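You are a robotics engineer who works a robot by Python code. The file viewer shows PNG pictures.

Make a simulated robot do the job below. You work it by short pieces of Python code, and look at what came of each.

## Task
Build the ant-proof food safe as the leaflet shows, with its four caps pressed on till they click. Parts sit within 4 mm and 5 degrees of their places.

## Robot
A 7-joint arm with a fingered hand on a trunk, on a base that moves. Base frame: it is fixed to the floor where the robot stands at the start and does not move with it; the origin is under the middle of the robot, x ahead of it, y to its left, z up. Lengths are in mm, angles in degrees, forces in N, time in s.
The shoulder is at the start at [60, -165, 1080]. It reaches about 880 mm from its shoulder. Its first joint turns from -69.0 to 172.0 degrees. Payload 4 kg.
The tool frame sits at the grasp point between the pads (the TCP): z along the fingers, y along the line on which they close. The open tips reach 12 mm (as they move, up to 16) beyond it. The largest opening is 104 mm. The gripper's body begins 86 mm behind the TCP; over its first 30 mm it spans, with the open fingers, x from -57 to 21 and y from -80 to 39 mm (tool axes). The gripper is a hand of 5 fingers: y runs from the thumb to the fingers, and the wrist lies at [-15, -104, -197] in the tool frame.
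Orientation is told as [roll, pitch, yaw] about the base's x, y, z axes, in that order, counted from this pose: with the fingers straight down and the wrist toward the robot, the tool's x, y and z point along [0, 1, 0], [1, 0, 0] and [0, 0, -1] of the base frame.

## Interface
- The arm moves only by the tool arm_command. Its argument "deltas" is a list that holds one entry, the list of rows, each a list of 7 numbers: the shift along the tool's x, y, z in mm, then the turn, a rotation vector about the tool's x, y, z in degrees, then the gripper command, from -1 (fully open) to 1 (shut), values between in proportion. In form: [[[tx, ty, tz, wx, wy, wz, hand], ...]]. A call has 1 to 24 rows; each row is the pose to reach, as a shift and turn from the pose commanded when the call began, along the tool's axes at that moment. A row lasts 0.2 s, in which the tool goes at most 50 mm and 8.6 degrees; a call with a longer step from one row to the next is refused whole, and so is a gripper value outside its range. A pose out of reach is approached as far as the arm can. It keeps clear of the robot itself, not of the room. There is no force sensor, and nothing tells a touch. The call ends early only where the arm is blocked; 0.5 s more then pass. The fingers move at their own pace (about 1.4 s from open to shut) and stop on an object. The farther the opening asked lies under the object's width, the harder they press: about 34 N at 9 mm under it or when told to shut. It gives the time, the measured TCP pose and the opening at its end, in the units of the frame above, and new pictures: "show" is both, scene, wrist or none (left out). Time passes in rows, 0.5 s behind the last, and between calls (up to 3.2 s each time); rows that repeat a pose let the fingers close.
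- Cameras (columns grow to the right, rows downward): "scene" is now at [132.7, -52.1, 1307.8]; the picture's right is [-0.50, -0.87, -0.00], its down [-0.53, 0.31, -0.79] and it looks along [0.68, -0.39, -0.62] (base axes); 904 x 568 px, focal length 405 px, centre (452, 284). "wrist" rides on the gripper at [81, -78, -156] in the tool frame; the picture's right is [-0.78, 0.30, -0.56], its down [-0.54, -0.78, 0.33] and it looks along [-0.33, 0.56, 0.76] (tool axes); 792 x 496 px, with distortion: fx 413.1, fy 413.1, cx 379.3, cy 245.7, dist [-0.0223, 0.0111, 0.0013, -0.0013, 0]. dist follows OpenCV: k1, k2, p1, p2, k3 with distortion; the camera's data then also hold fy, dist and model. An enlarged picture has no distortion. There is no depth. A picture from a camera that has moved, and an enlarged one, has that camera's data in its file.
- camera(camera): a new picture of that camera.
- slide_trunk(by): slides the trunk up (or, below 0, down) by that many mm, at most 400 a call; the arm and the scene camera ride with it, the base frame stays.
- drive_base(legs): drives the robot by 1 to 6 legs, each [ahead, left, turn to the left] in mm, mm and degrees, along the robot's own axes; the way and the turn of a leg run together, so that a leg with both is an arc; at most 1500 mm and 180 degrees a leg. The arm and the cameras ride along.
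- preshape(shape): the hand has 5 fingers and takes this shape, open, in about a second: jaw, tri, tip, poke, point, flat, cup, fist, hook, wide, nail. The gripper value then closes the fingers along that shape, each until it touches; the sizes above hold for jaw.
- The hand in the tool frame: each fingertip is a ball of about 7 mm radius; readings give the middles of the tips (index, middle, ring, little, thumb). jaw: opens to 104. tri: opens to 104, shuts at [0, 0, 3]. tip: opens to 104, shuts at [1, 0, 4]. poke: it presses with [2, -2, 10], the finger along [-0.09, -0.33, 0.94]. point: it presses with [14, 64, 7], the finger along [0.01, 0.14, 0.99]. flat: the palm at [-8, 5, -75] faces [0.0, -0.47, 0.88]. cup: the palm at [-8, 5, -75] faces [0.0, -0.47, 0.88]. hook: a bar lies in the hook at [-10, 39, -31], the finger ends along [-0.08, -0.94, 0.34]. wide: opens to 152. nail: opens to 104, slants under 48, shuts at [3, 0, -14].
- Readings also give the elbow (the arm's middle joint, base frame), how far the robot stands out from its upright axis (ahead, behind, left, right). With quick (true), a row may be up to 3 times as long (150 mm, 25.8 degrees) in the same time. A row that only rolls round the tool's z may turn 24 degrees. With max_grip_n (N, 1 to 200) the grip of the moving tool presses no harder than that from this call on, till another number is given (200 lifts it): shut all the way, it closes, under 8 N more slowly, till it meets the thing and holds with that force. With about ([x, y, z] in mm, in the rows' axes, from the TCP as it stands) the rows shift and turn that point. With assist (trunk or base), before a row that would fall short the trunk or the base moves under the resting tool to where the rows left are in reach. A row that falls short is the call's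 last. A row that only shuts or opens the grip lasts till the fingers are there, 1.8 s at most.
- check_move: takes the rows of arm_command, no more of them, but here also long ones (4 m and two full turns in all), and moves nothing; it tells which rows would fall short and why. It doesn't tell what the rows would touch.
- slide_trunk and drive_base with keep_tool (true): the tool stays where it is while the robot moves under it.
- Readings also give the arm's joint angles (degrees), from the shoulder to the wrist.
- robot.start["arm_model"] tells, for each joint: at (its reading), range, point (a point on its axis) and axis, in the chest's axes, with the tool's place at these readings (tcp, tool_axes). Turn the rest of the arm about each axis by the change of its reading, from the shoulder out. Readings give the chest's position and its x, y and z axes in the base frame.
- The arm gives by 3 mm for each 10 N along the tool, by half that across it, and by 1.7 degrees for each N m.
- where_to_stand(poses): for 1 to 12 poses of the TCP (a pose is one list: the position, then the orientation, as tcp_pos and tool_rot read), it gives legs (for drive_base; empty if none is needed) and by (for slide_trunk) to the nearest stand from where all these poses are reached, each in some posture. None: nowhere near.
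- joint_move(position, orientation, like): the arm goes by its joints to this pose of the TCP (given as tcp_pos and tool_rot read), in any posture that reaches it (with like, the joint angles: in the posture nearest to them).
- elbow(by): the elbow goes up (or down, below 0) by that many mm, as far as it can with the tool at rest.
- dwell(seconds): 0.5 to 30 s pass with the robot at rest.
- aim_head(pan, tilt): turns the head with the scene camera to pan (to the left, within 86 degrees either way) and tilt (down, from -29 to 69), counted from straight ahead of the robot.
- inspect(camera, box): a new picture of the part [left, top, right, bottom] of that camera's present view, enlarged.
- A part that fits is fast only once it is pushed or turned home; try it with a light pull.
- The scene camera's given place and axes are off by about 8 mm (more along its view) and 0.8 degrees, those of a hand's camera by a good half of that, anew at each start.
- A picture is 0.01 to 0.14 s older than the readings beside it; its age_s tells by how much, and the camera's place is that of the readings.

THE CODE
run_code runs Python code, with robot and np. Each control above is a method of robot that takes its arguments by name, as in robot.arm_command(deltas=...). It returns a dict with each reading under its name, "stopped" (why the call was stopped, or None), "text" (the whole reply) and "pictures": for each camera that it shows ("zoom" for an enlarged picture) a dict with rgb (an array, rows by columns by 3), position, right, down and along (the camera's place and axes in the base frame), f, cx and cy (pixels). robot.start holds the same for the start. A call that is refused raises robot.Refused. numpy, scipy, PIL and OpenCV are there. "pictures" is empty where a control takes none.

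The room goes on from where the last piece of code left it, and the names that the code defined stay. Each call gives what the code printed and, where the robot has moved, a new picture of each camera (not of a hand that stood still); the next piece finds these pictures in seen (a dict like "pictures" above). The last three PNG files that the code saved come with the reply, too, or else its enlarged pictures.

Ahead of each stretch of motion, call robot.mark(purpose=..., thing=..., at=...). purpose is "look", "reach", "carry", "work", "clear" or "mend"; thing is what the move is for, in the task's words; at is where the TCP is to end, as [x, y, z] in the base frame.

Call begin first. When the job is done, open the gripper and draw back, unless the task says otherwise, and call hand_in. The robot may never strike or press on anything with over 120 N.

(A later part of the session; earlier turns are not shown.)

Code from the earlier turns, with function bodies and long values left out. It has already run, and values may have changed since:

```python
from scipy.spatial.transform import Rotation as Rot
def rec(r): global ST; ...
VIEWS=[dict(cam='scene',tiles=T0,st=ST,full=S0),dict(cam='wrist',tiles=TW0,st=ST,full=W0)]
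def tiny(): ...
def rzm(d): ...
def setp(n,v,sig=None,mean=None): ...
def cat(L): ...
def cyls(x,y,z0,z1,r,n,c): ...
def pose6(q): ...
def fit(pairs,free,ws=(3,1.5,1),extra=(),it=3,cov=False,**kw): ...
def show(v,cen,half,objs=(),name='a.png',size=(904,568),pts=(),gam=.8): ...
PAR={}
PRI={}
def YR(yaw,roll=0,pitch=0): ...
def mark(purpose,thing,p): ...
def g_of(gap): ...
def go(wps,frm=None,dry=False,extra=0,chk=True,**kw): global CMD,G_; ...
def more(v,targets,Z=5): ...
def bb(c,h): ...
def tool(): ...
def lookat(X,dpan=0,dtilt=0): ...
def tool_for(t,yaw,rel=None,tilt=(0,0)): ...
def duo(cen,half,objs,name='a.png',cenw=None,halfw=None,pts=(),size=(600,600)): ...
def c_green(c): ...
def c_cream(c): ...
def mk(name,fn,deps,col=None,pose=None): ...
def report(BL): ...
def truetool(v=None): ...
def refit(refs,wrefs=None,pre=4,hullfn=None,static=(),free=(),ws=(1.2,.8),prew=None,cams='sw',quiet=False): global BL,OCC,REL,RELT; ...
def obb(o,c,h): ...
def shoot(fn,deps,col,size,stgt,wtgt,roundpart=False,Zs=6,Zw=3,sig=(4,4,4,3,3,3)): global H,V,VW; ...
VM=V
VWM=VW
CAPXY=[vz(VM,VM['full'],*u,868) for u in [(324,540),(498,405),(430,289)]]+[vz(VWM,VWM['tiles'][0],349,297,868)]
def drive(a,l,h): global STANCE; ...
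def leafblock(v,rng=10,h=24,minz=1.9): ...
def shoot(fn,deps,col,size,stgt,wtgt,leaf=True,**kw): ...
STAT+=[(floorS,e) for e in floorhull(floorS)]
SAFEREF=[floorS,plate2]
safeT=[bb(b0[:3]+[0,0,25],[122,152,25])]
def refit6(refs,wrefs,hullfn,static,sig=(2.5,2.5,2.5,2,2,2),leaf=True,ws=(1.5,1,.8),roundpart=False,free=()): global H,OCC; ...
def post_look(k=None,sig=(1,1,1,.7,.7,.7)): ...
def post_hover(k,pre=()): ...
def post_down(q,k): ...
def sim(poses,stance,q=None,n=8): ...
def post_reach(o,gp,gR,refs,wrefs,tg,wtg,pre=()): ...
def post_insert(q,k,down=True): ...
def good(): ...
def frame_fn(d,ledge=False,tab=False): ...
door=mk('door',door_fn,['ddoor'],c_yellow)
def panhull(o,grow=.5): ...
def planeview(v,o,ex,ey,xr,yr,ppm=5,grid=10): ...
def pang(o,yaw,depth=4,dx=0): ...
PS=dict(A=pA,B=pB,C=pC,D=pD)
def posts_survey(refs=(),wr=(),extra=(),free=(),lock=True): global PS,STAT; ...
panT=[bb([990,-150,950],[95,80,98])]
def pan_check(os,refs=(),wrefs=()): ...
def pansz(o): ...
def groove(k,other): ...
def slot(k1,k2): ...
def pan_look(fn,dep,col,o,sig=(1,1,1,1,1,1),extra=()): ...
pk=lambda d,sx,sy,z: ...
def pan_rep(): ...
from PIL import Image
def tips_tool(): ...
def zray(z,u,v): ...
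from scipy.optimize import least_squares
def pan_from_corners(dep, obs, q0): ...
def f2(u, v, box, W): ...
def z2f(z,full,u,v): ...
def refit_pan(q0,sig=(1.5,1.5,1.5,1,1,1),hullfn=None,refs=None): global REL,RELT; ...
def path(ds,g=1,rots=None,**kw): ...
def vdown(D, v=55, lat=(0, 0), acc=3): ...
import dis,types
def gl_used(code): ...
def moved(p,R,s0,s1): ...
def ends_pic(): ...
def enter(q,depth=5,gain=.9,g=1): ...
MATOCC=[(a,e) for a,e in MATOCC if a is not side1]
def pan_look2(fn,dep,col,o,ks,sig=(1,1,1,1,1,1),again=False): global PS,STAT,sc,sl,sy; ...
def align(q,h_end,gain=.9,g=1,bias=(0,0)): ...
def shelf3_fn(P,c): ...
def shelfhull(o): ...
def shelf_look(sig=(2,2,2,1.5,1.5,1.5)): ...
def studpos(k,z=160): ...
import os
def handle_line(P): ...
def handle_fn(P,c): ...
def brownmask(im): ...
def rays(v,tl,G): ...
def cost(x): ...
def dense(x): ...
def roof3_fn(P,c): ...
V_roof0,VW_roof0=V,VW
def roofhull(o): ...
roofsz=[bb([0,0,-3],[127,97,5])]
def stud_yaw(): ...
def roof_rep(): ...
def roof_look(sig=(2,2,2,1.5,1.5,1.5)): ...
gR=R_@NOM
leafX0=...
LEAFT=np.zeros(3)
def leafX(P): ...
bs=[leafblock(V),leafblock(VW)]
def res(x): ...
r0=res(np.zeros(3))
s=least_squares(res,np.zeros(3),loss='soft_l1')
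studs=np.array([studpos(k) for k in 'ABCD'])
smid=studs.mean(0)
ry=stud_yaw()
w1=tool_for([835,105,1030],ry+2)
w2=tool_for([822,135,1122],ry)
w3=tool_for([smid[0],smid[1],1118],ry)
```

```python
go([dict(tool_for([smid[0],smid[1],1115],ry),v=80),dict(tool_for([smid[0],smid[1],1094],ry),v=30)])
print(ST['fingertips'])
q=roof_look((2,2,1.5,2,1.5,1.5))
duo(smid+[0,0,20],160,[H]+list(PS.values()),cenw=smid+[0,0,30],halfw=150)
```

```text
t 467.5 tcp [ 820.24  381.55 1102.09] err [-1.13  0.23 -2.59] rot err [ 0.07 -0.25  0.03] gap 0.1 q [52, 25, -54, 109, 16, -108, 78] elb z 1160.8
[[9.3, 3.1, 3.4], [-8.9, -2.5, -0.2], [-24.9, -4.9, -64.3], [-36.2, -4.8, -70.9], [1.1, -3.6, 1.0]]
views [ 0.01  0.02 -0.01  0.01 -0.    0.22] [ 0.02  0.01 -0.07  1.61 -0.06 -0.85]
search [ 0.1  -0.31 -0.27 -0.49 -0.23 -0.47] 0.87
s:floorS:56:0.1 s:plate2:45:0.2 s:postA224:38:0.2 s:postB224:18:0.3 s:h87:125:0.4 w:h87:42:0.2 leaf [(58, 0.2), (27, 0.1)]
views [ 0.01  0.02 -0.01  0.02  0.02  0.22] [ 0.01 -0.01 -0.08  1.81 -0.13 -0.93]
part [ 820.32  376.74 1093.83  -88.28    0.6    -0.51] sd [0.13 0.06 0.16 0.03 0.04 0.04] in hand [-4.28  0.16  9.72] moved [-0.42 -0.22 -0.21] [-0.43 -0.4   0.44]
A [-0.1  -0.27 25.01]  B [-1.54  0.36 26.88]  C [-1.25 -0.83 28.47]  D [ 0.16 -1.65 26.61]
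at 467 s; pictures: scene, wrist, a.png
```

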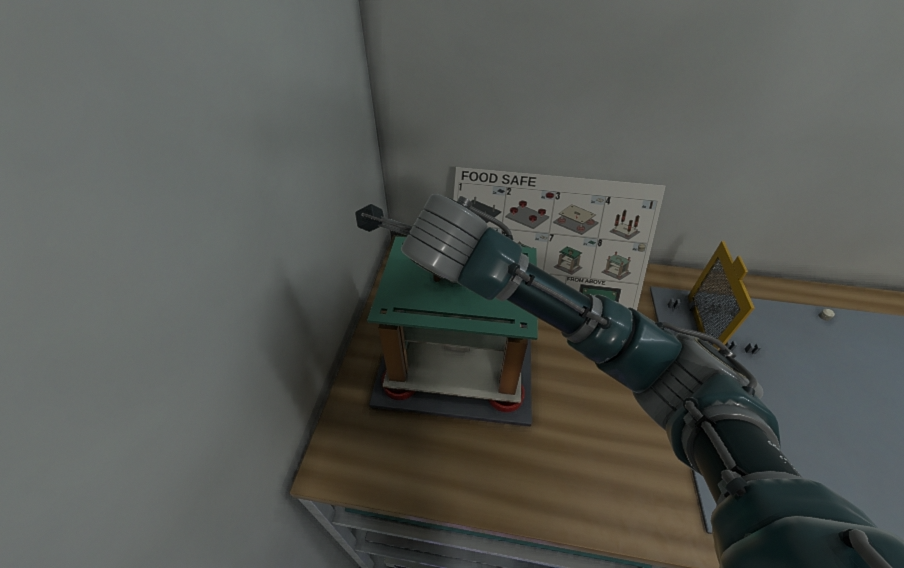

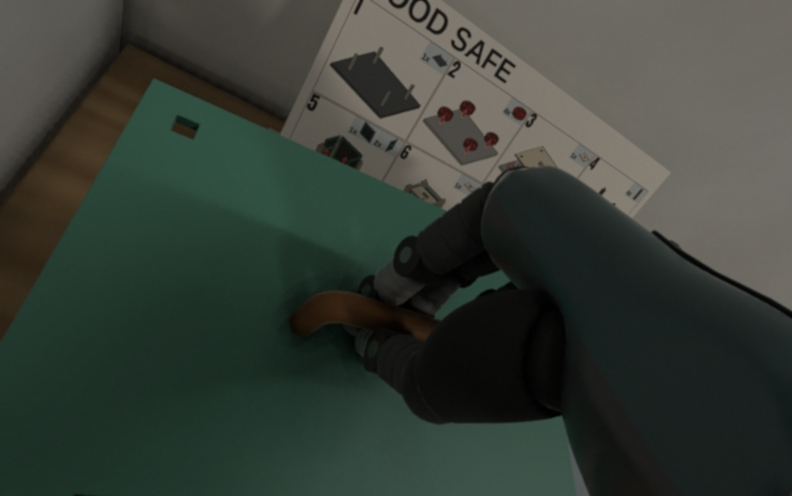

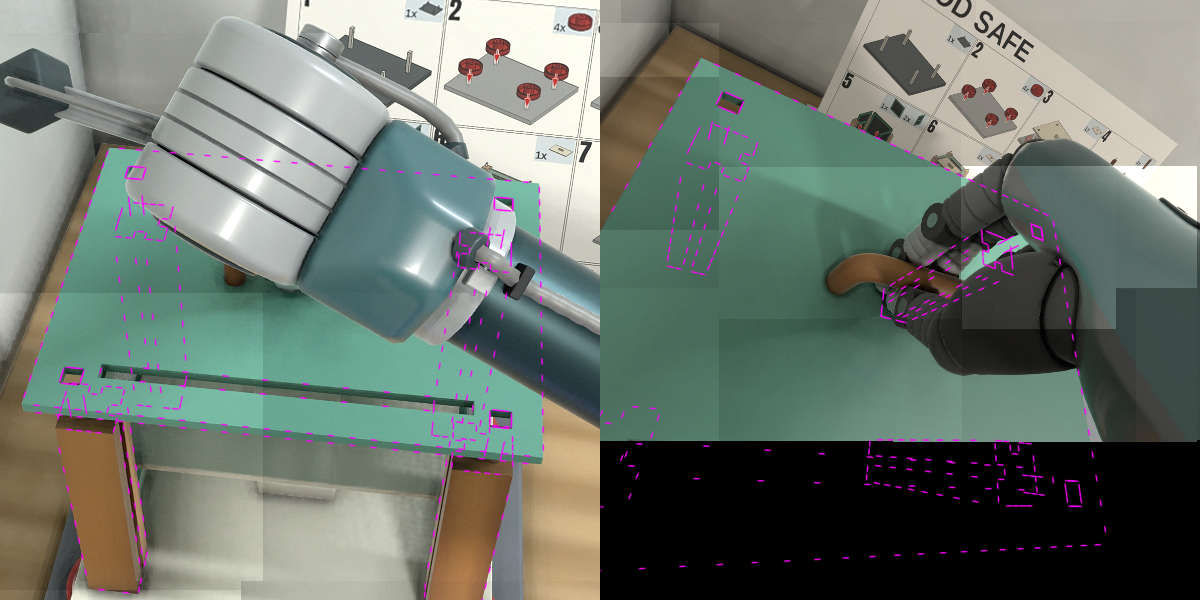

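```python
def to_pose(qt,fr=(.6,1,1,1),fz=(.2,.5,.8,1),gain=.9,g=1):
    """move the held part from its fitted pose to qt, relative to the commanded pose"""
    Rn,tn=H.RT();Rt,tt=pose6(np.array(qt,float));dR=Rot.from_matrix(Rt@Rn.T).as_rotvec(degrees=True)*gain
    pt=truetool()[0];d=tt-tn;d[:2]*=gain;d=d+Rot.from_rotvec(dR,degrees=True).apply(pt-tn)-(pt-tn)
    return path([[d[0]*a,d[1]*a,d[2]*z] for a,z in zip(fr,fz)],rots=[dR*a for a in fr],g=g)
to_pose([smid[0],smid[1],1061.1+6+19,ry,0,0])
q=roof_look((1,1,1,.7,.7,.7));tiny()
```

```text
t 468.5 moved [ 1.35  0.65 -6.35] gap 0.1 stopped None
views [ 0.01  0.02 -0.    0.18  0.09  0.2 ] [-0.04 -0.09  0.07  1.82  0.69 -0.16]
search [ 0.23  0.13 -0.26 -0.22 -0.04 -0.07] 0.86
s:floorS:56:0.2 s:plate2:44:0.2 s:postA224:35:0.2 s:postB224:16:0.2 s:h88:122:0.3 w:h88:42:0.2 leaf [(59, 0.2), (35, 0.1)]
views [ 0.01  0.02 -0.    0.19  0.08  0.19] [-0.04 -0.08  0.07  1.77  0.67 -0.12]
part [ 821.13  377.13 1086.25  -88.29   -0.33   -0.1 ] sd [0.13 0.06 0.17 0.03 0.05 0.04] in hand [-4.28  0.16  9.75] moved [0.   0.   0.02] [-0.02 -0.03 -0.02]
A [ 0.65  0.16 19.39]  B [-0.84  0.78 19.77]  C [-0.55 -0.45 18.93]  D [ 0.91 -1.27 18.56]
at 469 s; pictures: scene, wrist, t.png
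```

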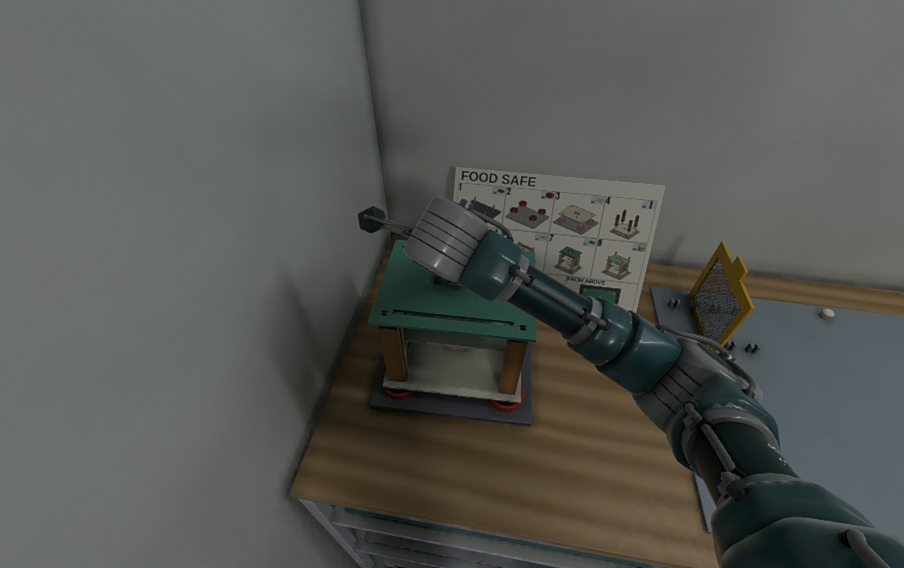

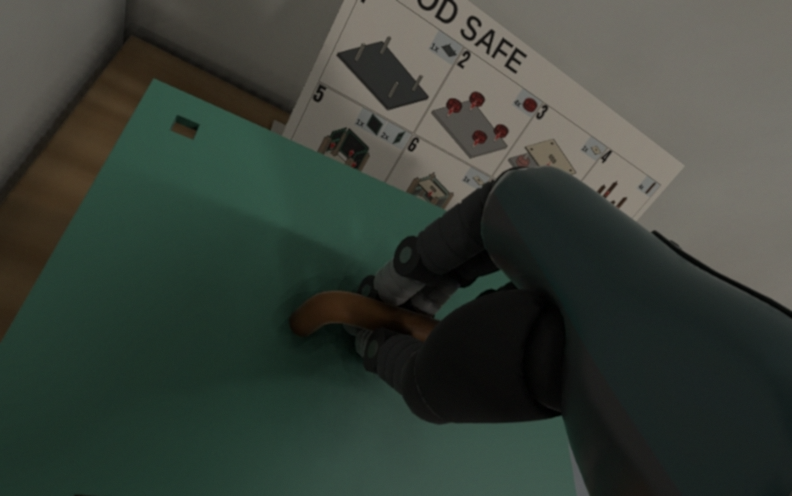

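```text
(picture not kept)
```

```python
path([[0,.1,-1.2],[0,.15,-3.5],[0,.15,-6.5],[0,.15,-10]],rots=[[0,0,.3]]*4)
q=roof_look((1,1,2,.7,1,1))
duo(smid+[0,0,10],160,[H],cenw=studs[3]+[0,0,15],halfw=40)
```

```text
t 469.6 moved [  0.22   0.07 -10.9 ] gap 0.1 stopped None
views [ 0.    0.01 -0.    0.14 -0.1   0.17] [-0.04 -0.04  0.02  1.98 -0.08 -1.08]
search [ 0.62  0.11 -0.43 -0.24  0.15  0.16] 0.85
s:floorS:56:0.2 s:plate2:43:0.1 s:postA224:30:0.2 s:postB224:12:0.3 s:h89:128:0.4 w:h89:42:0.2 leaf [(61, 0.2), (37, 0.1)]
views [ 0.01  0.01 -0.    0.15 -0.06  0.18] [-0.09 -0.04  0.01  2.03 -0.48 -1.12]
part [ 821.65  377.54 1076.82  -87.98   -0.3    -0.07] sd [0.13 0.06 0.17 0.03 0.04 0.04] in hand [-4.33  0.17  9.69] moved [-0.05  0.01 -0.06] [-0.01  0.   -0.22]
A [0.62 0.16 9.97]  B [ 0.26  0.77 10.24]  C [0.56 0.35 9.47]  D [ 0.88 -0.46  9.21]
at 470 s; pictures: scene, wrist, a.png
```

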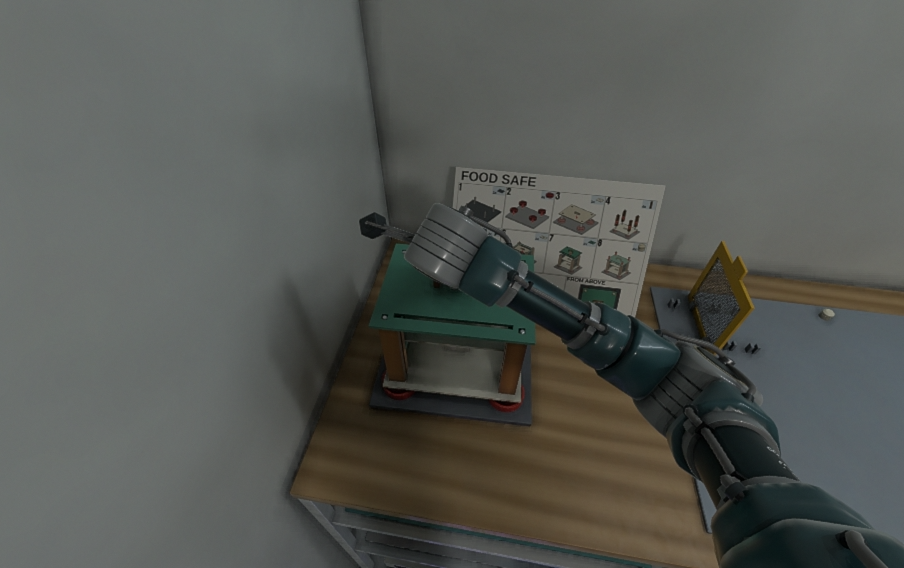

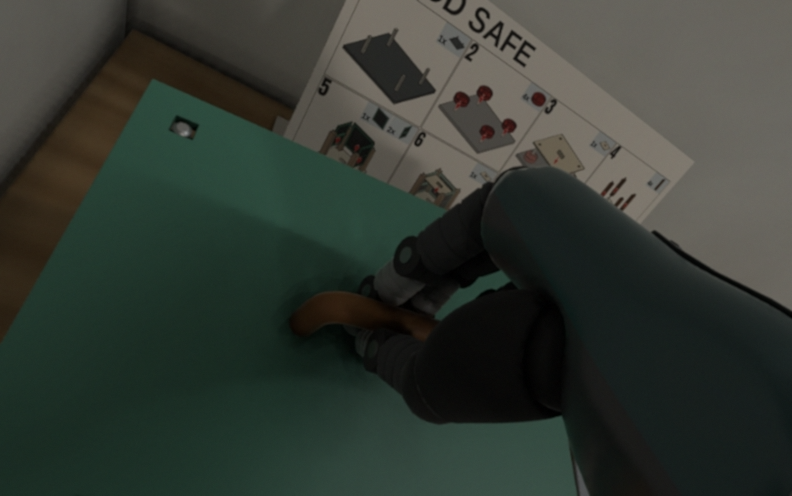

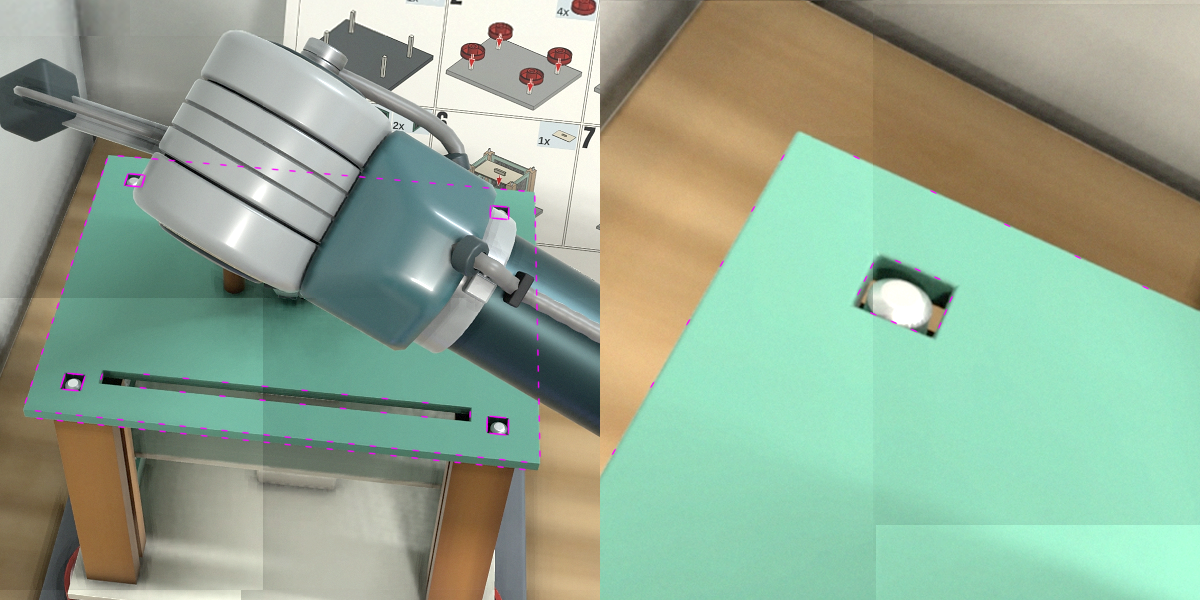

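```python
path([[-.3,0,-3],[-.5,-.1,-6.5],[-.5,-.1,-9.2]])
q=roof_look((1,1,1.5,.7,1,1));tiny()
print(PAR[H.name])
```

```text
t 470.5 moved [ 0.05 -0.07 -8.71] gap 0.1 stopped None
views [-0.    0.01 -0.    0.14 -0.11  0.19] [-0.04  0.03 -0.12  2.21  0.81 -0.38]
search [ 0.05  0.01 -0.21  0.02 -0.08 -0.1 ] 0.81
s:floorS:56:0.2 s:plate2:41:0.1 s:postA224:29:0.1 s:postB224:12:0.2 s:h90:128:0.5 w:h90:40:0.2 leaf [(64, 0.2), (38, 0.1)]
views [ 0.    0.01 -0.01  0.16 -0.09  0.19] [-0.05  0.03 -0.12  2.25  0.74 -0.4 ]
part [ 821.13  376.35 1067.34  -88.04   -0.11   -0.04] sd [0.13 0.06 0.17 0.03 0.04 0.04] in hand [-4.34  0.05  9.68] moved [-0.02 -0.12 -0.01] [-0.15  0.11 -0.02]
A [ 0.18 -0.93  0.31]  B [-0.4  -0.32  0.46]  C [-0.09 -0.89  0.18]  D [ 0.45 -1.71  0.05]  
[ 821.13  376.35 1067.34  -88.04   -0.11   -0.04]
at 471 s; pictures: scene, wrist, t.png
```

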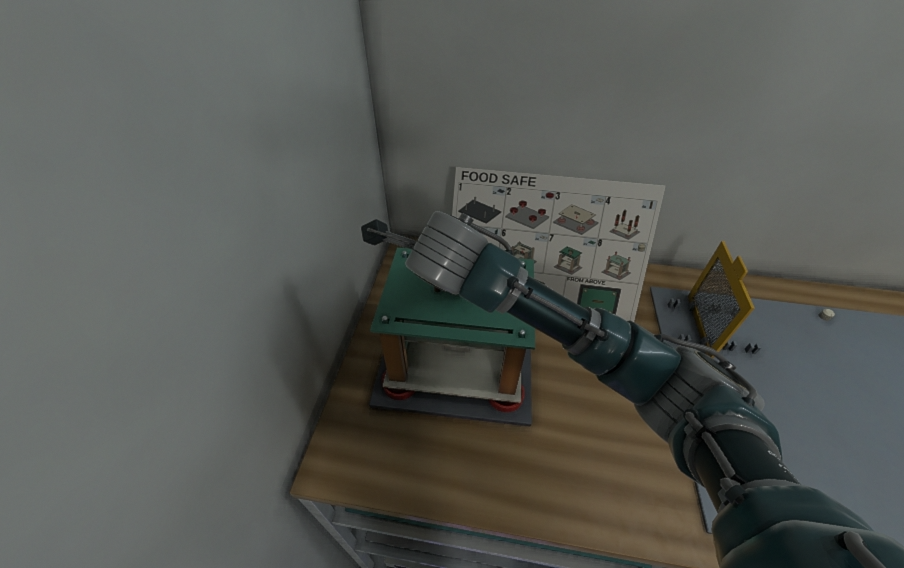

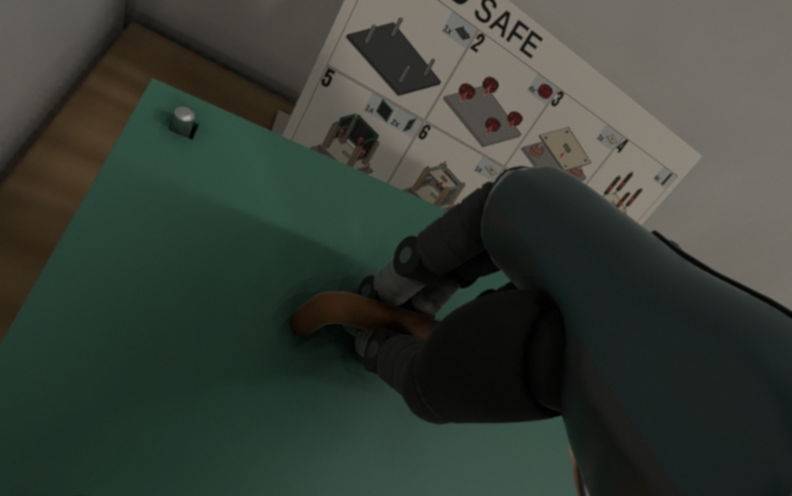

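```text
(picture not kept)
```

```python
mark('clear','roof',[790,230,1170])
go_=g_of(30)
path([[0,.8,0],[0,.8,1],[0,.8,2.5],[0,.8,3.5],[0,.8,3.5]],g=[1,go_,go_,go_,go_]);print(ST['fingertips'])
G_=go_
p,R=tool()
if ST['finger_gap']>20:
    go([dict(p=p+[0,0,50],R=R,v=70,g=go_),dict(p=[790,200,1165],R=YR(20),v=150,g=g_of(36))])
setp('roofS',[smid[0],smid[1],1067.1,ry,0,0],[1.5,1.5,.5,.7,.3,.3]);roofS=mk('roofS',roof3_fn,['droof','troof'],c_green)
STAT.extend([(roofS,e) for e in roofhull(roofS)])
roofST=[obb(roofS,[0,0,2],[127,97,10])]
posts_survey(refs=[roofS],extra=roofST,free=['roofS']);print(PAR['roofS'],smid,ry)
show(V,smid+[0,0,-30],190,list(PS.values())+[roofS],name='a.png')
ims=[]
for vv in (V_roof0,VIEWS[V_roof0['id']+2],VIEWS[V_roof0['id']+3]):
    row=[]
    for c in CAPXY:
        try: show(vv,c,22,[],name='t.png',size=(300,300));row.append(np.array(Image.open('t.png')))
        except Exception as e: row.append(np.zeros((300,300,3),np.uint8))
    ims.append(np.hstack(row))
Image.fromarray(np.vstack(ims)).save('b.png');os.remove('t.png')
```

```text
t 472.4 moved [-0.64  1.46  3.11] gap 30.8 stopped None
[[8.9, 21.9, 3.6], [-8.9, 21.9, 5.1], [-25.4, -7.2, -55.8], [-37.2, -8.6, -61.7], [0.2, -22.6, 3.1]]
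t 475.4 tcp [ 789.18  199.24 1164.57] err [-0.82 -0.76 -0.43] rot err [-0.05 -0.3   0.27] gap 35.8 q [43, 62, -30, 125, 56, -87, 40] elb z 1234.0
s:floorS:56:0.2 s:plate2:40:0.1 s:postA246:29:0.2 s:postB246:13:0.1 s:roofS:168:0.3 leaf [(49, 0.2), (41, 0.2)]
views [ 0.01  0.02 -0.    0.16  0.03  0.1 ] [ 0.24 -0.08 -0.13  0.23  0.57 -0.68]
A foot [0.41 0.03] top [-0.1  -0.18] yaw 0.22 z 901.08
B foot [ 0.12 -0.23] top [-0.19 -0.28] yaw -0.37 z 901.07
C foot [ 0.02 -0.25] top [ 0.24 -0.21] yaw -1.03 z 901.07
D foot [0.65 0.09] top [0.44 0.16] yaw 0.15 z 901.07
[ 821.11  377.78 1067.03  -87.96   -0.19    0.03] [ 821.04  377.31 1061.09] -87.85322770605599
code2:5: RuntimeWarning: divide by zero encountered in scalar divide
  g=gain or 1/np.percentile(a,99.5)
code2:6: RuntimeWarning: invalid value encountered in multiply
  return (np.clip(a*g,0,1)**gam*255).astype(np.uint8)
code2:6: RuntimeWarning: invalid value encountered in cast
  return (np.clip(a*g,0,1)**gam*255).astype(np.uint8)
at 475 s; pictures: scene, wrist, a.png, b.png
```

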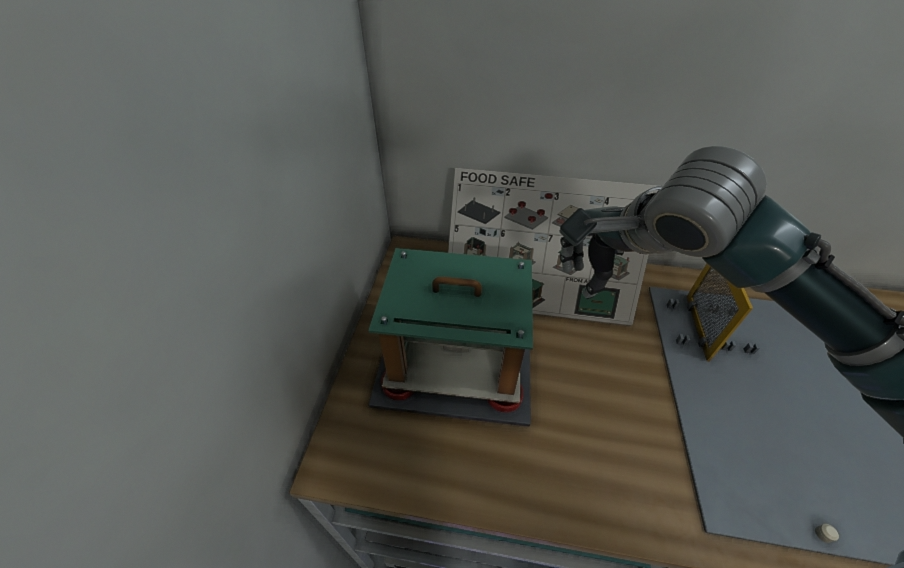

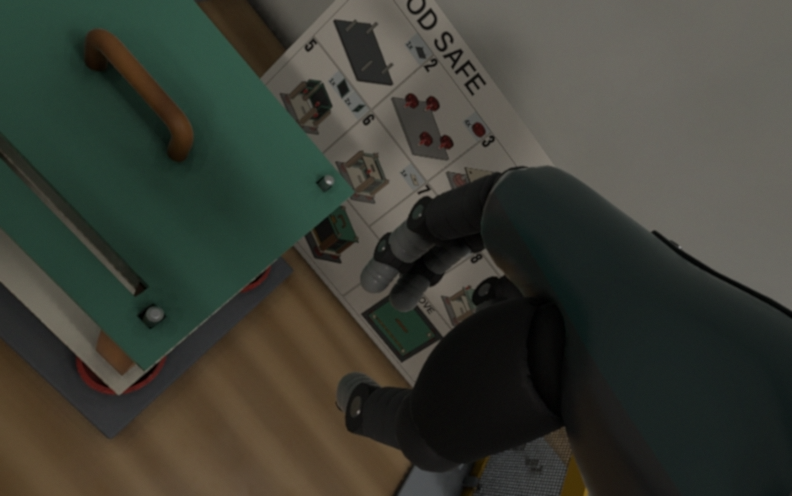

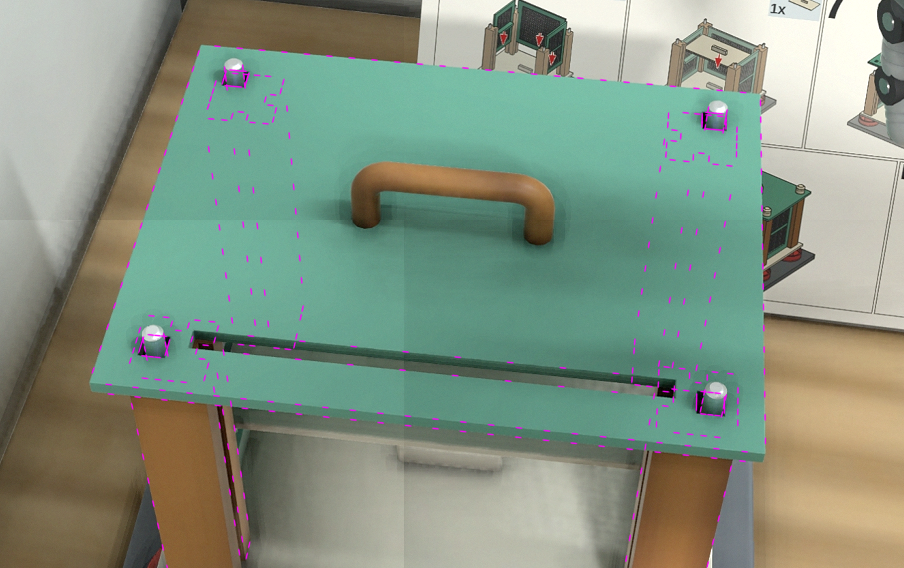

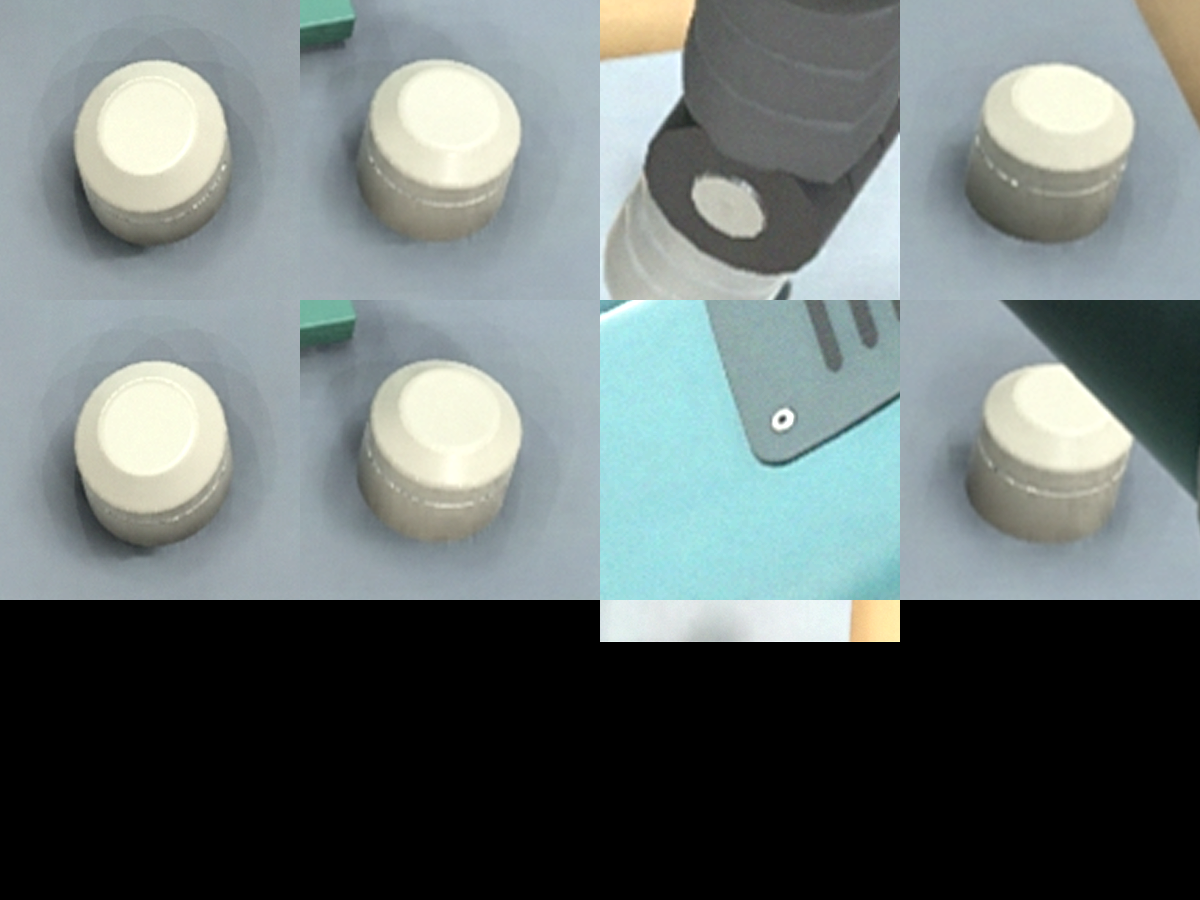

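```python
def ring(z,r,n,c,mode):
    a=(np.arange(n)+.5)/n*2*np.pi;X=np.c_[r*np.cos(a),r*np.sin(a),np.full(n,z)];T=np.c_[-np.sin(a),np.cos(a),np.zeros(n)]
    return X,T,mode(np.c_[np.cos(a),np.sin(a)],X,np.array(c))
def facing(nr,nz):
    def f(e,X,c):
        d=c-X;d=d/np.linalg.norm(d,axis=1)[:,None];return ((d[:,:2]*e).sum(1)*nr+d[:,2]*nz)/np.hypot(nr,nz)
    return f
def knob(r,h1,r2,h2,c,z0=0,bottom=True,n=20):
    side=facing(1,0);cone=facing(h2-h1,r-r2)
    L=[cyls(0,0,z0,h1,r,4,c),ring(h2,r2,n,c,lambda e,X,c:np.abs(cone(e,X,c))>.08),ring(h1,r,n,c,lambda e,X,c:cone(e,X,c)>.1)]
    if bottom: L.append(ring(z0,r,n,c,lambda e,X,c:side(e,X,c)>.12))
    return cat(L)
setp('dcap',[11,15.5,7,19],[1,2,1.5,2]);setp('dstud',[4,7.5,2.4,9.],[.3,1.5,.7,1.5])
cap_fn=lambda P,c:knob(*P['dcap'],c)
stud_fn=lambda P,c:knob(*P['dstud'],c,z0=1.5,bottom=False,n=12)
caps=[]
for i,c in enumerate(CAPXY):
    setp('cap%d'%i,[c[0],c[1],858.5,0,0,0],[4,4,.3,1e-5,1e-5,1e-5]);caps.append(mk('cap%d'%i,cap_fn,['dcap'],c_cream))
vs=[VIEWS[V_roof0['id']],VIEWS[198],VIEWS[201],VM,VWM]
ims=[]
for vv in vs:
    row=[]
    for o in caps:
        try: show(vv,PAR[o.name][:3]+[0,0,9],22,[o],name='t.png',size=(240,240));row.append(np.array(Image.open('t.png')))
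        except Exception as e: row.append(np.zeros((240,240,3),np.uint8))
    ims.append(np.vstack(row))
Image.fromarray(np.hstack(ims)).save('b.png');os.remove('t.png')
```

```text
at 475 s; pictures: b.png
```

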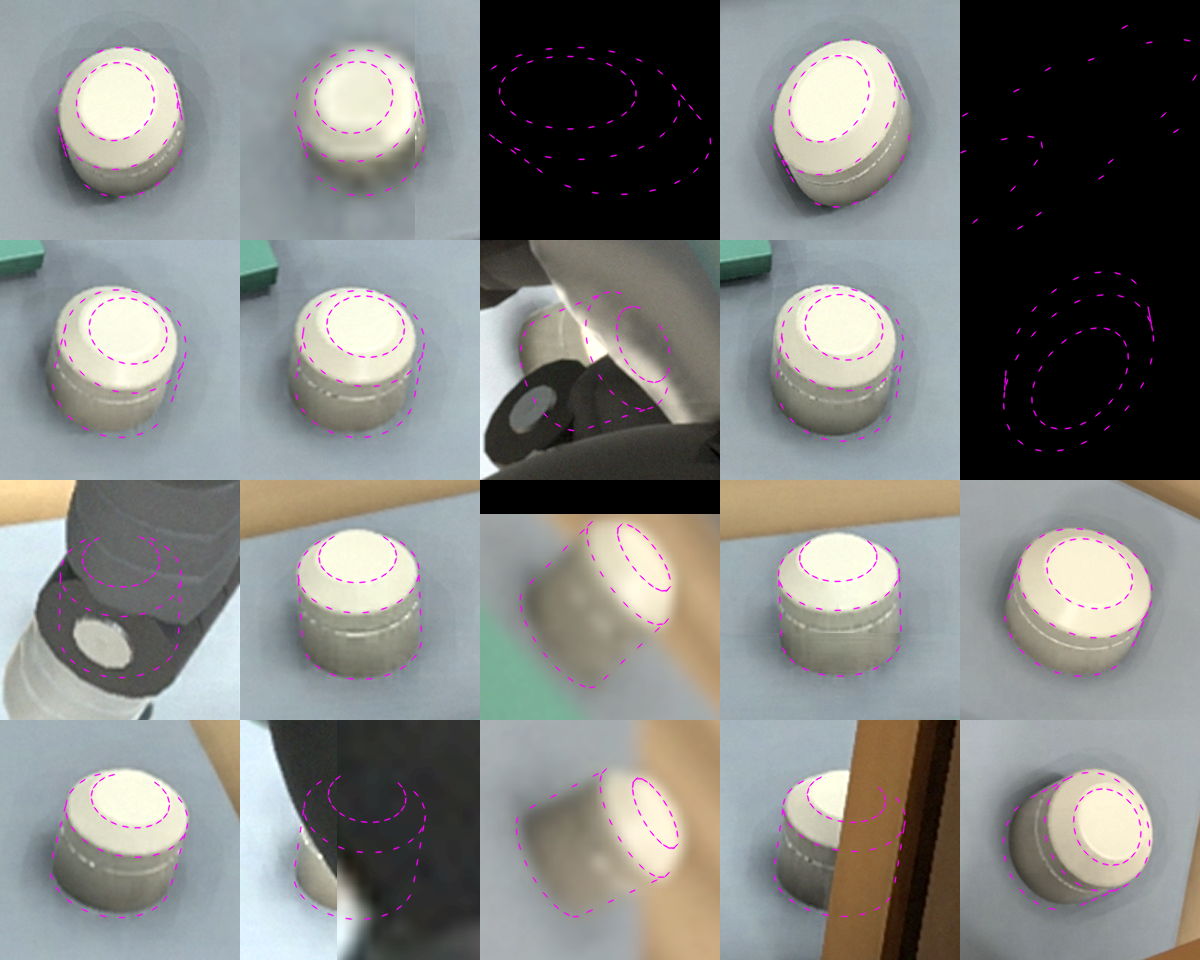

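```python
pairs=[(vs[0],caps[0]),(vs[0],caps[1]),(vs[0],caps[3]),(vs[1],caps[1]),(vs[1],caps[2]),(VM,caps[0]),(VM,caps[1]),(VM,caps[2]),(VWM,caps[2]),(VWM,caps[3])]
out=fit(pairs,['dcap']+[o.name for o in caps],ws=(2.5,1.5,1,.7))
print(PAR['dcap'],[PAR[o.name][:3].round(1) for o in caps])
try: report(out if isinstance(out,list) else out[0])
except Exception as e: print(type(out),e)
# studs
STU={}
for k in 'ABCD':
    s_=studpos(k);setp('stud'+k,[s_[0],s_[1],1067.05,0,0,0],[1,1,1e-3,1e-5,1e-5,1e-5]);STU[k]=mk('stud'+k,stud_fn,['dstud'],None)
more(VW,[bb(studpos(k,170),[18,18,12]) for k in 'BC'],5);more(VW,roofST,2.5)
refit(SAFEREF+[PS['A'],PS['B'],roofS],[roofS],static=STAT,free=['roofS'],pre=2)
out=fit([(V,STU[k]) for k in 'ABCD']+[(VW,STU[k]) for k in 'BC'],['dstud']+['stud'+k for k in 'ABCD'],ws=(1.5,1,.7))
print(PAR['dstud'],[(PAR['stud'+k][:2]-studpos(k)[:2]).round(2) for k in 'ABCD'],PAR['roofS'])
ims=[]
for vv,k in [(V,'A'),(V,'B'),(V,'C'),(V,'D'),(VW,'B'),(VW,'C')]:
    show(vv,PAR['stud'+k][:3]+[0,0,4],12,[STU[k],roofS],name='t.png',size=(300,300));ims.append(np.array(Image.open('t.png')))
Image.fromarray(np.vstack([np.hstack(ims[:3]),np.hstack(ims[3:])])).save('a.png');os.remove('t.png')
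```

```text
[10.92 14.83  7.22 18.96] [array([ 607.8, -222.5,  858.5]), array([ 757.6, -481.9,  858.5]), array([1067.4, -416.8,  858.3]), array([1012.1, -618.6,  858.3])]
s:floorS:56:0.3 s:plate2:40:0.1 s:postA246:29:0.2 s:postB246:13:0.1 s:roofS:168:0.3 w:roofS:73:0.4 leaf [(49, 0.2), (42, 0.2)]
views [ 0.01  0.02 -0.    0.17  0.03  0.12] [ 0.26 -0.09 -0.14  0.33  0.76 -0.84]
[ 3.95  8.4   2.52 10.02] [array([0.38, 0.19]), array([ 0.13, -0.03]), array([0.08, 0.09]), array([ 0.01, -0.08])] [ 821.17  377.78 1066.96  -87.98   -0.19    0.04]
at 475 s; pictures: a.png
```

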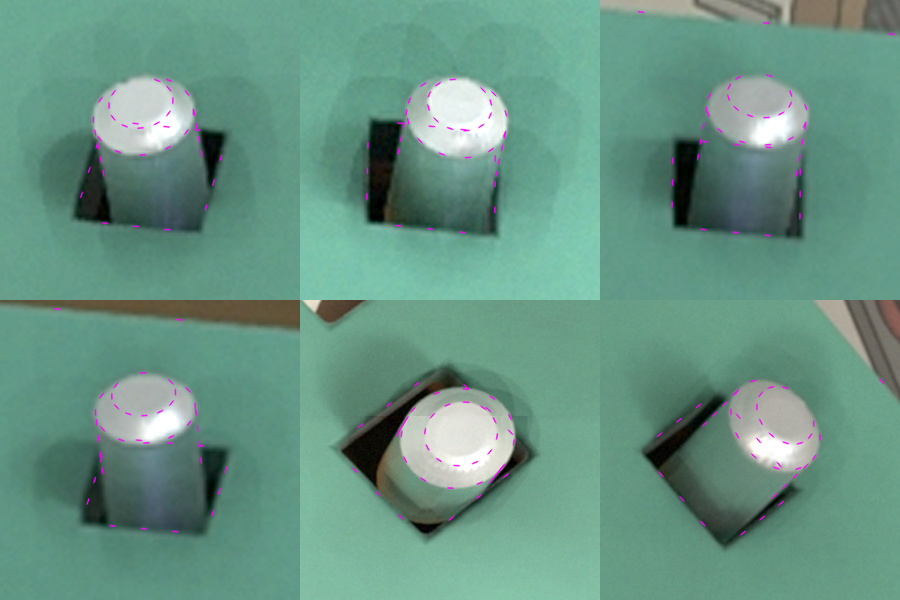

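```python
PRI['dcap']=(PAR['dcap'].copy(),np.full(4,.15));PRI['dstud']=(PAR['dstud'].copy(),np.full(4,.1))
p,R=tool();stP=(254.6,286.5,15.1,1346)
for y in (-20,0,20):
    gp=PAR['cap0'][:3]+[0,0,13.5]
    print('yaw',y);qa=sim([(p,R),(gp+[0,0,70],YR(y)),(gp,YR(y))],stP)
for k in 'ABCD':
    s_=PAR['stud'+k][:3];print(k)
    sim([(gp+[0,0,60],YR(0)),(np.array([720,150,1150.]),YR(50)),(s_+[0,0,60],YR(90)),(s_+[0,0,10],YR(90))],stP,qa)
```

```text
yaw -20
[ 789.  199. 1165.] q [47, 65, -37, 126, 57, -83, 43] margin 18 err 0.0 elbow [ 557. -119. 1255.]
[ 608. -222.  942.] q [61, 116, -118, 107, -3, -14, 110] margin 10 err 0.0 elbow [ 323. -192. 1403.]
[ 608. -222.  872.] q [84, 111, -143, 98, -17, -15, 120] margin 4 err 0.0 elbow [ 337. -197. 1342.]
yaw 0
[ 789.  199. 1165.] q [47, 65, -37, 126, 57, -83, 43] margin 18 err 0.0 elbow [ 557. -119. 1255.]
[ 608. -222.  942.] q [64, 116, -120, 100, 16, 5, 74] margin 12 err 0.0 elbow [ 318. -192. 1397.]
[ 608. -222.  872.] q [88, 112, -145, 91, 38, 5, 47] margin 2 err 0.0 elbow [ 329. -197. 1335.]
yaw 20
[ 789.  199. 1165.] q [47, 65, -37, 126, 57, -83, 43] margin 18 err 0.0 elbow [ 557. -119. 1255.]
[ 608. -222.  942.] q [18, 108, -94, 92, 49, 30, 38] margin 13 err 0.0 elbow [ 416. -183. 1431.]
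[ 608. -222.  872.] q [-3, 97, -80, 83, 63, 34, 28] margin 40 err 0.0 elbow [ 452. -184. 1371.]
A
[ 608. -222.  932.] q [1, 109, -84, 99, 92, 28, 17] margin 38 err 0.0 elbow [ 445. -174. 1438.]
[ 720.  150. 1150.] q [4, 103, -11, 130, 94, -39, 4] margin 13 err 0.0 elbow [ 459. -174. 1424.]
[ 742.  479. 1127.] q [-66, 147, 58, 99, 120, -30, -21] margin 0 err 65.4 elbow [ 667.   49. 1458.]
[ 742.  479. 1077.] q [-66, 147, 53, 99, 120, -23, -23] margin 0 err 99.2 elbow [ 667.   48. 1456.]
B
[ 608. -222.  932.] q [1, 109, -84, 99, 92, 28, 17] margin 38 err 0.0 elbow [ 445. -174. 1438.]
[ 720.  150. 1150.] q [4, 103, -11, 130, 94, -39, 4] margin 13 err 0.0 elbow [ 459. -174. 1424.]
[ 750.  269. 1127.] q [-55, 124, 41, 111, 133, -37, -51] margin 11 err 0.0 elbow [ 597.  -78. 1450.]
[ 750.  269. 1077.] q [-61, 126, 39, 110, 133, -31, -55] margin 5 err 0.0 elbow [ 613.  -67. 1435.]
C
[ 608. -222.  932.] q [1, 109, -84, 99, 92, 28, 17] margin 38 err 0.0 elbow [ 445. -174. 1438.]
[ 720.  150. 1150.] q [4, 103, -11, 130, 94, -39, 4] margin 13 err 0.0 elbow [ 459. -174. 1424.]
[ 900.  275. 1127.] q [-66, 141, 44, 72, 157, -51, -75] margin 0 err 18.6 elbow [ 658.   12. 1445.]
[ 900.  275. 1077.] q [-66, 143, 39, 71, 164, -46, -82] margin 0 err 58.2 elbow [ 661.   23. 1447.]
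D
[ 608. -222.  932.] q [1, 109, -84, 99, 92, 28, 17] margin 38 err 0.0 elbow [ 445. -174. 1438.]
[ 720.  150. 1150.] q [4, 103, -11, 130, 94, -39, 4] margin 13 err 0.0 elbow [ 459. -174. 1424.]
[ 892.  485. 1127.] q [-66, 147, 60, 67, 144, -45, -53] margin 0 err 185.3 elbow [ 667.   49. 1458.]
[ 892.  485. 1077.] q [-66, 147, 57, 68, 145, -40, -56] margin 0 err 216.4 elbow [ 667.   49. 1457.]
at 475 s; pictures: none, as the robot has not moved
```

```python
v=VIEWS[198]
for uv in [(722,335),(748,375),(715,270),(900,240),(605,250)]:
    p_,d_=rays(v,v['full'],np.array([uv],float));print(uv,(p_-d_[0]*p_[2]/d_[0,2]).round(0))
opts={0:[((190,-30,0),40),((170,0,0),30)],1:[((240,-230,5),40),((240,-180,0),25)],2:[((260,-280,25),0),((260,-250,25),-15),((265,-300,25),15)],3:[((260,-400,20),-10),((260,-380,15),-10),((260,-420,22),5)]}
for i,os_ in opts.items():
    gp=PAR['cap%d'%i][:3]+[0,0,13.5]
    for st,y in os_:
        print(i,st,y);pp,RR=moved(p,R,stP[:3],st)
        sim([(pp,RR),(gp+[0,0,70],YR(y)),(gp,YR(y))],st+(1346,))
```

```text
(722, 335) [  659. -1558.    -0.]
(748, 375) [  478. -1542.     0.]
(715, 270) [  954. -1748.    -0.]
(900, 240) [  830. -2747.     0.]
(605, 250) [ 1216. -1312.     0.]
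0 (190, -30, 0) 40
[ 683. -254. 1165.] q [47, 66, -36, 126, 58, -83, 43] margin 18 err 0.0 elbow [ 375. -500. 1255.]
[ 608. -222.  942.] q [24, 71, -56, 120, 52, -37, 11] margin 16 err 0.0 elbow [ 317. -512. 1238.]
[ 608. -222.  872.] q [18, 64, -56, 110, 47, -32, 7] margin 25 err 0.0 elbow [ 315. -495. 1196.]
0 (170, 0, 0) 30
[ 663. -224. 1165.] q [47, 66, -36, 126, 58, -83, 43] margin 18 err 0.0 elbow [ 355. -470. 1255.]
[ 608. -222.  942.] q [24, 72, -55, 117, 47, -37, 22] margin 17 err 0.0 elbow [ 294. -484. 1243.]
[ 608. -222.  872.] q [18, 65, -55, 108, 42, -32, 19] margin 28 err 0.0 elbow [ 294. -467. 1200.]
1 (240, -230, 5) 40
[ 751. -410. 1165.] q [47, 66, -36, 126, 58, -83, 43] margin 18 err 0.0 elbow [ 466. -682. 1255.]
[ 758. -482.  942.] q [28, 71, -51, 100, 79, -37, -15] margin 19 err 0.0 elbow [ 416. -698. 1241.]
[ 758. -482.  872.] q [22, 63, -48, 91, 77, -33, -23] margin 45 err 0.0 elbow [ 418. -679. 1197.]
1 (240, -180, 0) 25
[ 733. -404. 1165.] q [47, 66, -36, 126, 58, -83, 43] margin 18 err 0.0 elbow [ 425. -650. 1255.]
[ 758. -482.  942.] q [30, 68, -51, 98, 67, -37, 1] margin 20 err 0.0 elbow [ 385. -656. 1233.]
[ 758. -482.  872.] q [25, 61, -51, 89, 66, -32, -4] margin 47 err 0.0 elbow [ 390. -637. 1193.]
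2 (260, -280, 25) 0
[ 802. -274. 1165.] q [47, 65, -37, 126, 57, -83, 43] margin 18 err 0.0 elbow [ 627. -628. 1254.]
[1067. -417.  942.] q [50, 46, -50, 51, 46, -47, 31] margin 24 err 0.0 elbow [ 666. -535. 1201.]
[1067. -417.  872.] q [49, 38, -48, 36, 46, -37, 25] margin 34 err 0.0 elbow [ 667. -495. 1175.]
2 (260, -250, 25) -15
[ 802. -244. 1165.] q [47, 65, -37, 126, 57, -83, 43] margin 18 err 0.0 elbow [ 627. -598. 1254.]
[1067. -417.  942.] q [51, 47, -51, 51, 38, -53, 49] margin 23 err 0.0 elbow [ 666. -507. 1202.]
[1067. -417.  872.] q [49, 39, -50, 36, 36, -42, 46] margin 34 err 0.0 elbow [ 667. -467. 1177.]
2 (265, -300, 25) 15
[ 807. -294. 1165.] q [47, 65, -37, 126, 57, -83, 43] margin 18 err 0.0 elbow [ 632. -648. 1254.]
[1067. -417.  942.] q [50, 46, -49, 50, 58, -44, 9] margin 24 err 0.0 elbow [ 671. -555. 1200.]
[1067. -417.  872.] q [48, 38, -45, 34, 61, -36, -3] margin 32 err 0.0 elbow [ 672. -512. 1174.]
3 (260, -400, 20) -10
[ 800. -441. 1165.] q [47, 65, -37, 126, 57, -83, 43] margin 18 err 0.0 elbow [ 596. -779. 1255.]
[1012. -619.  942.] q [44, 54, -50, 66, 41, -51, 46] margin 23 err 0.0 elbow [ 614. -731. 1203.]
[1012. -619.  872.] q [41, 47, -50, 55, 38, -43, 45] margin 53 err 0.0 elbow [ 616. -703. 1172.]
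3 (260, -380, 15) -10
[ 794. -468. 1165.] q [47, 65, -37, 126, 58, -83, 43] margin 18 err 0.0 elbow [ 561. -786. 1255.]
[1012. -619.  942.] q [48, 48, -52, 61, 41, -51, 41] margin 23 err 0.0 elbow [ 606. -711. 1197.]
[1012. -619.  872.] q [45, 42, -51, 50, 39, -42, 39] margin 48 err 0.0 elbow [ 609. -680. 1169.]
3 (260, -420, 22) 5
[ 801. -442. 1165.] q [47, 65, -37, 126, 57, -83, 43] margin 18 err 0.0 elbow [ 609. -787. 1255.]
[1012. -619.  942.] q [42, 57, -48, 66, 52, -45, 27] margin 23 err 0.0 elbow [ 616. -753. 1207.]
[1012. -619.  872.] q [39, 50, -48, 55, 51, -37, 23] margin 53 err 0.0 elbow [ 618. -725. 1175.]
at 475 s; pictures: none, as the robot has not moved
```

```python
def cap_reach(i,st,yaw):
    global gp,gR,CAP
    o=caps[i];gp=PAR[o.name][:3]+[0,0,13.3];gR=YR(yaw);c=PAR[o.name][:3].copy()
    mark('reach','cap',gp)
    drive(*st);lookat(c*.75+.25*np.array([990,50,900]))
    others=[caps[j] for j in LEFT if j!=i]
    tg=[bb(PAR[x.name][:3]+[0,0,9],[16,16,14]) for x in others+[o]]+panT
    shoot(None,None,None,None,tg,[],Zs=6,leaf=True)
    PRI[o.name]=(PAR[o.name].copy(),np.array([1.5,1.5,.3,1e-5,1e-5,1e-5]))
    refit(others+[o,door],[],static=MATOCC,pre=3,free=[o.name]);print('cap moved',PAR[o.name][:3]-c)
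    gp=PAR[o.name][:3]+[0,0,13.3]-gR[:,1]*1.0
    go([dict(p=gp+[0,0,75],R=gR,v=200,g=g_of(35)),dict(p=gp+[0,0,22],R=gR,v=70,g=g_of(35))])
    shoot(None,None,None,None,tg,[bb(c+[0,0,9],[22,22,16])],Zs=6,Zw=5,leaf=True)
    refit(others+[o,door],[o],static=MATOCC,pre=3)
    pt_,Rt_=truetool();print('grip point in hand',Rt_.T@(gp-pt_),Rot.from_matrix(Rt_.T@gR).as_rotvec(degrees=True),ST['fingertips'])
    duo(c+[0,0,15],45,[o],cenw=c+[0,0,15],halfw=45,size=(450,450));CAP=o
LEFT=[0,1,2,3]
cap_reach(0,(180,-15,0),35)
```

```text
robot T [174.6 -23.5] 0.3 chest [ 178.77  -31.97 1347.  ] tcp T [ 673.74 -249.43 1164.8 ] rot [  0.1  -0.3 -18.2] yawT 5.3 gap 35.8 q [ 43.  62. -31. 125.  56. -87.  41.] elbow [ 367. -484. 1234.] t 477.8 None
s:cap1:39:0.3 s:cap0:56:0.3 s:door:81:0.6 leaf [(81, 0.2)]
views [ 0.02 -0.01 -0.02 -0.26 -0.36  0.59] [0. 0. 0. 0. 0. 0.]
cap moved [ 0.02 -0.15 -0.  ]
t 482.4 tcp [ 607.52 -224.62  891.94] err [ 0.55 -1.43 -1.81] rot err [ 0.05 -0.03  0.05] gap 35.8 q [10, 62, -43, 112, 46, -39, 9] elb z 1187.0
s:cap1:39:0.3 s:cap2:45:0.3 s:cap3:44:0.5 s:cap0:56:0.6 s:door:82:0.6 w:cap0:53:0.8 leaf [(81, 0.2)]
views [ 0.02 -0.01 -0.    0.02 -0.02  0.73] [-0.1   0.06 -0.13 -1.19 -0.85 -0.27]
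grip point in hand [ 0.41  0.42 20.11] [-0.03  0.12  0.07] [[8.9, 24.9, 4.4], [-9.3, 25.3, 3.9], [-25.4, -7.2, -55.8], [-37.2, -8.6, -61.7], [-0.2, -26.6, 2.6]]
at 482 s; pictures: scene, wrist, a.png
```

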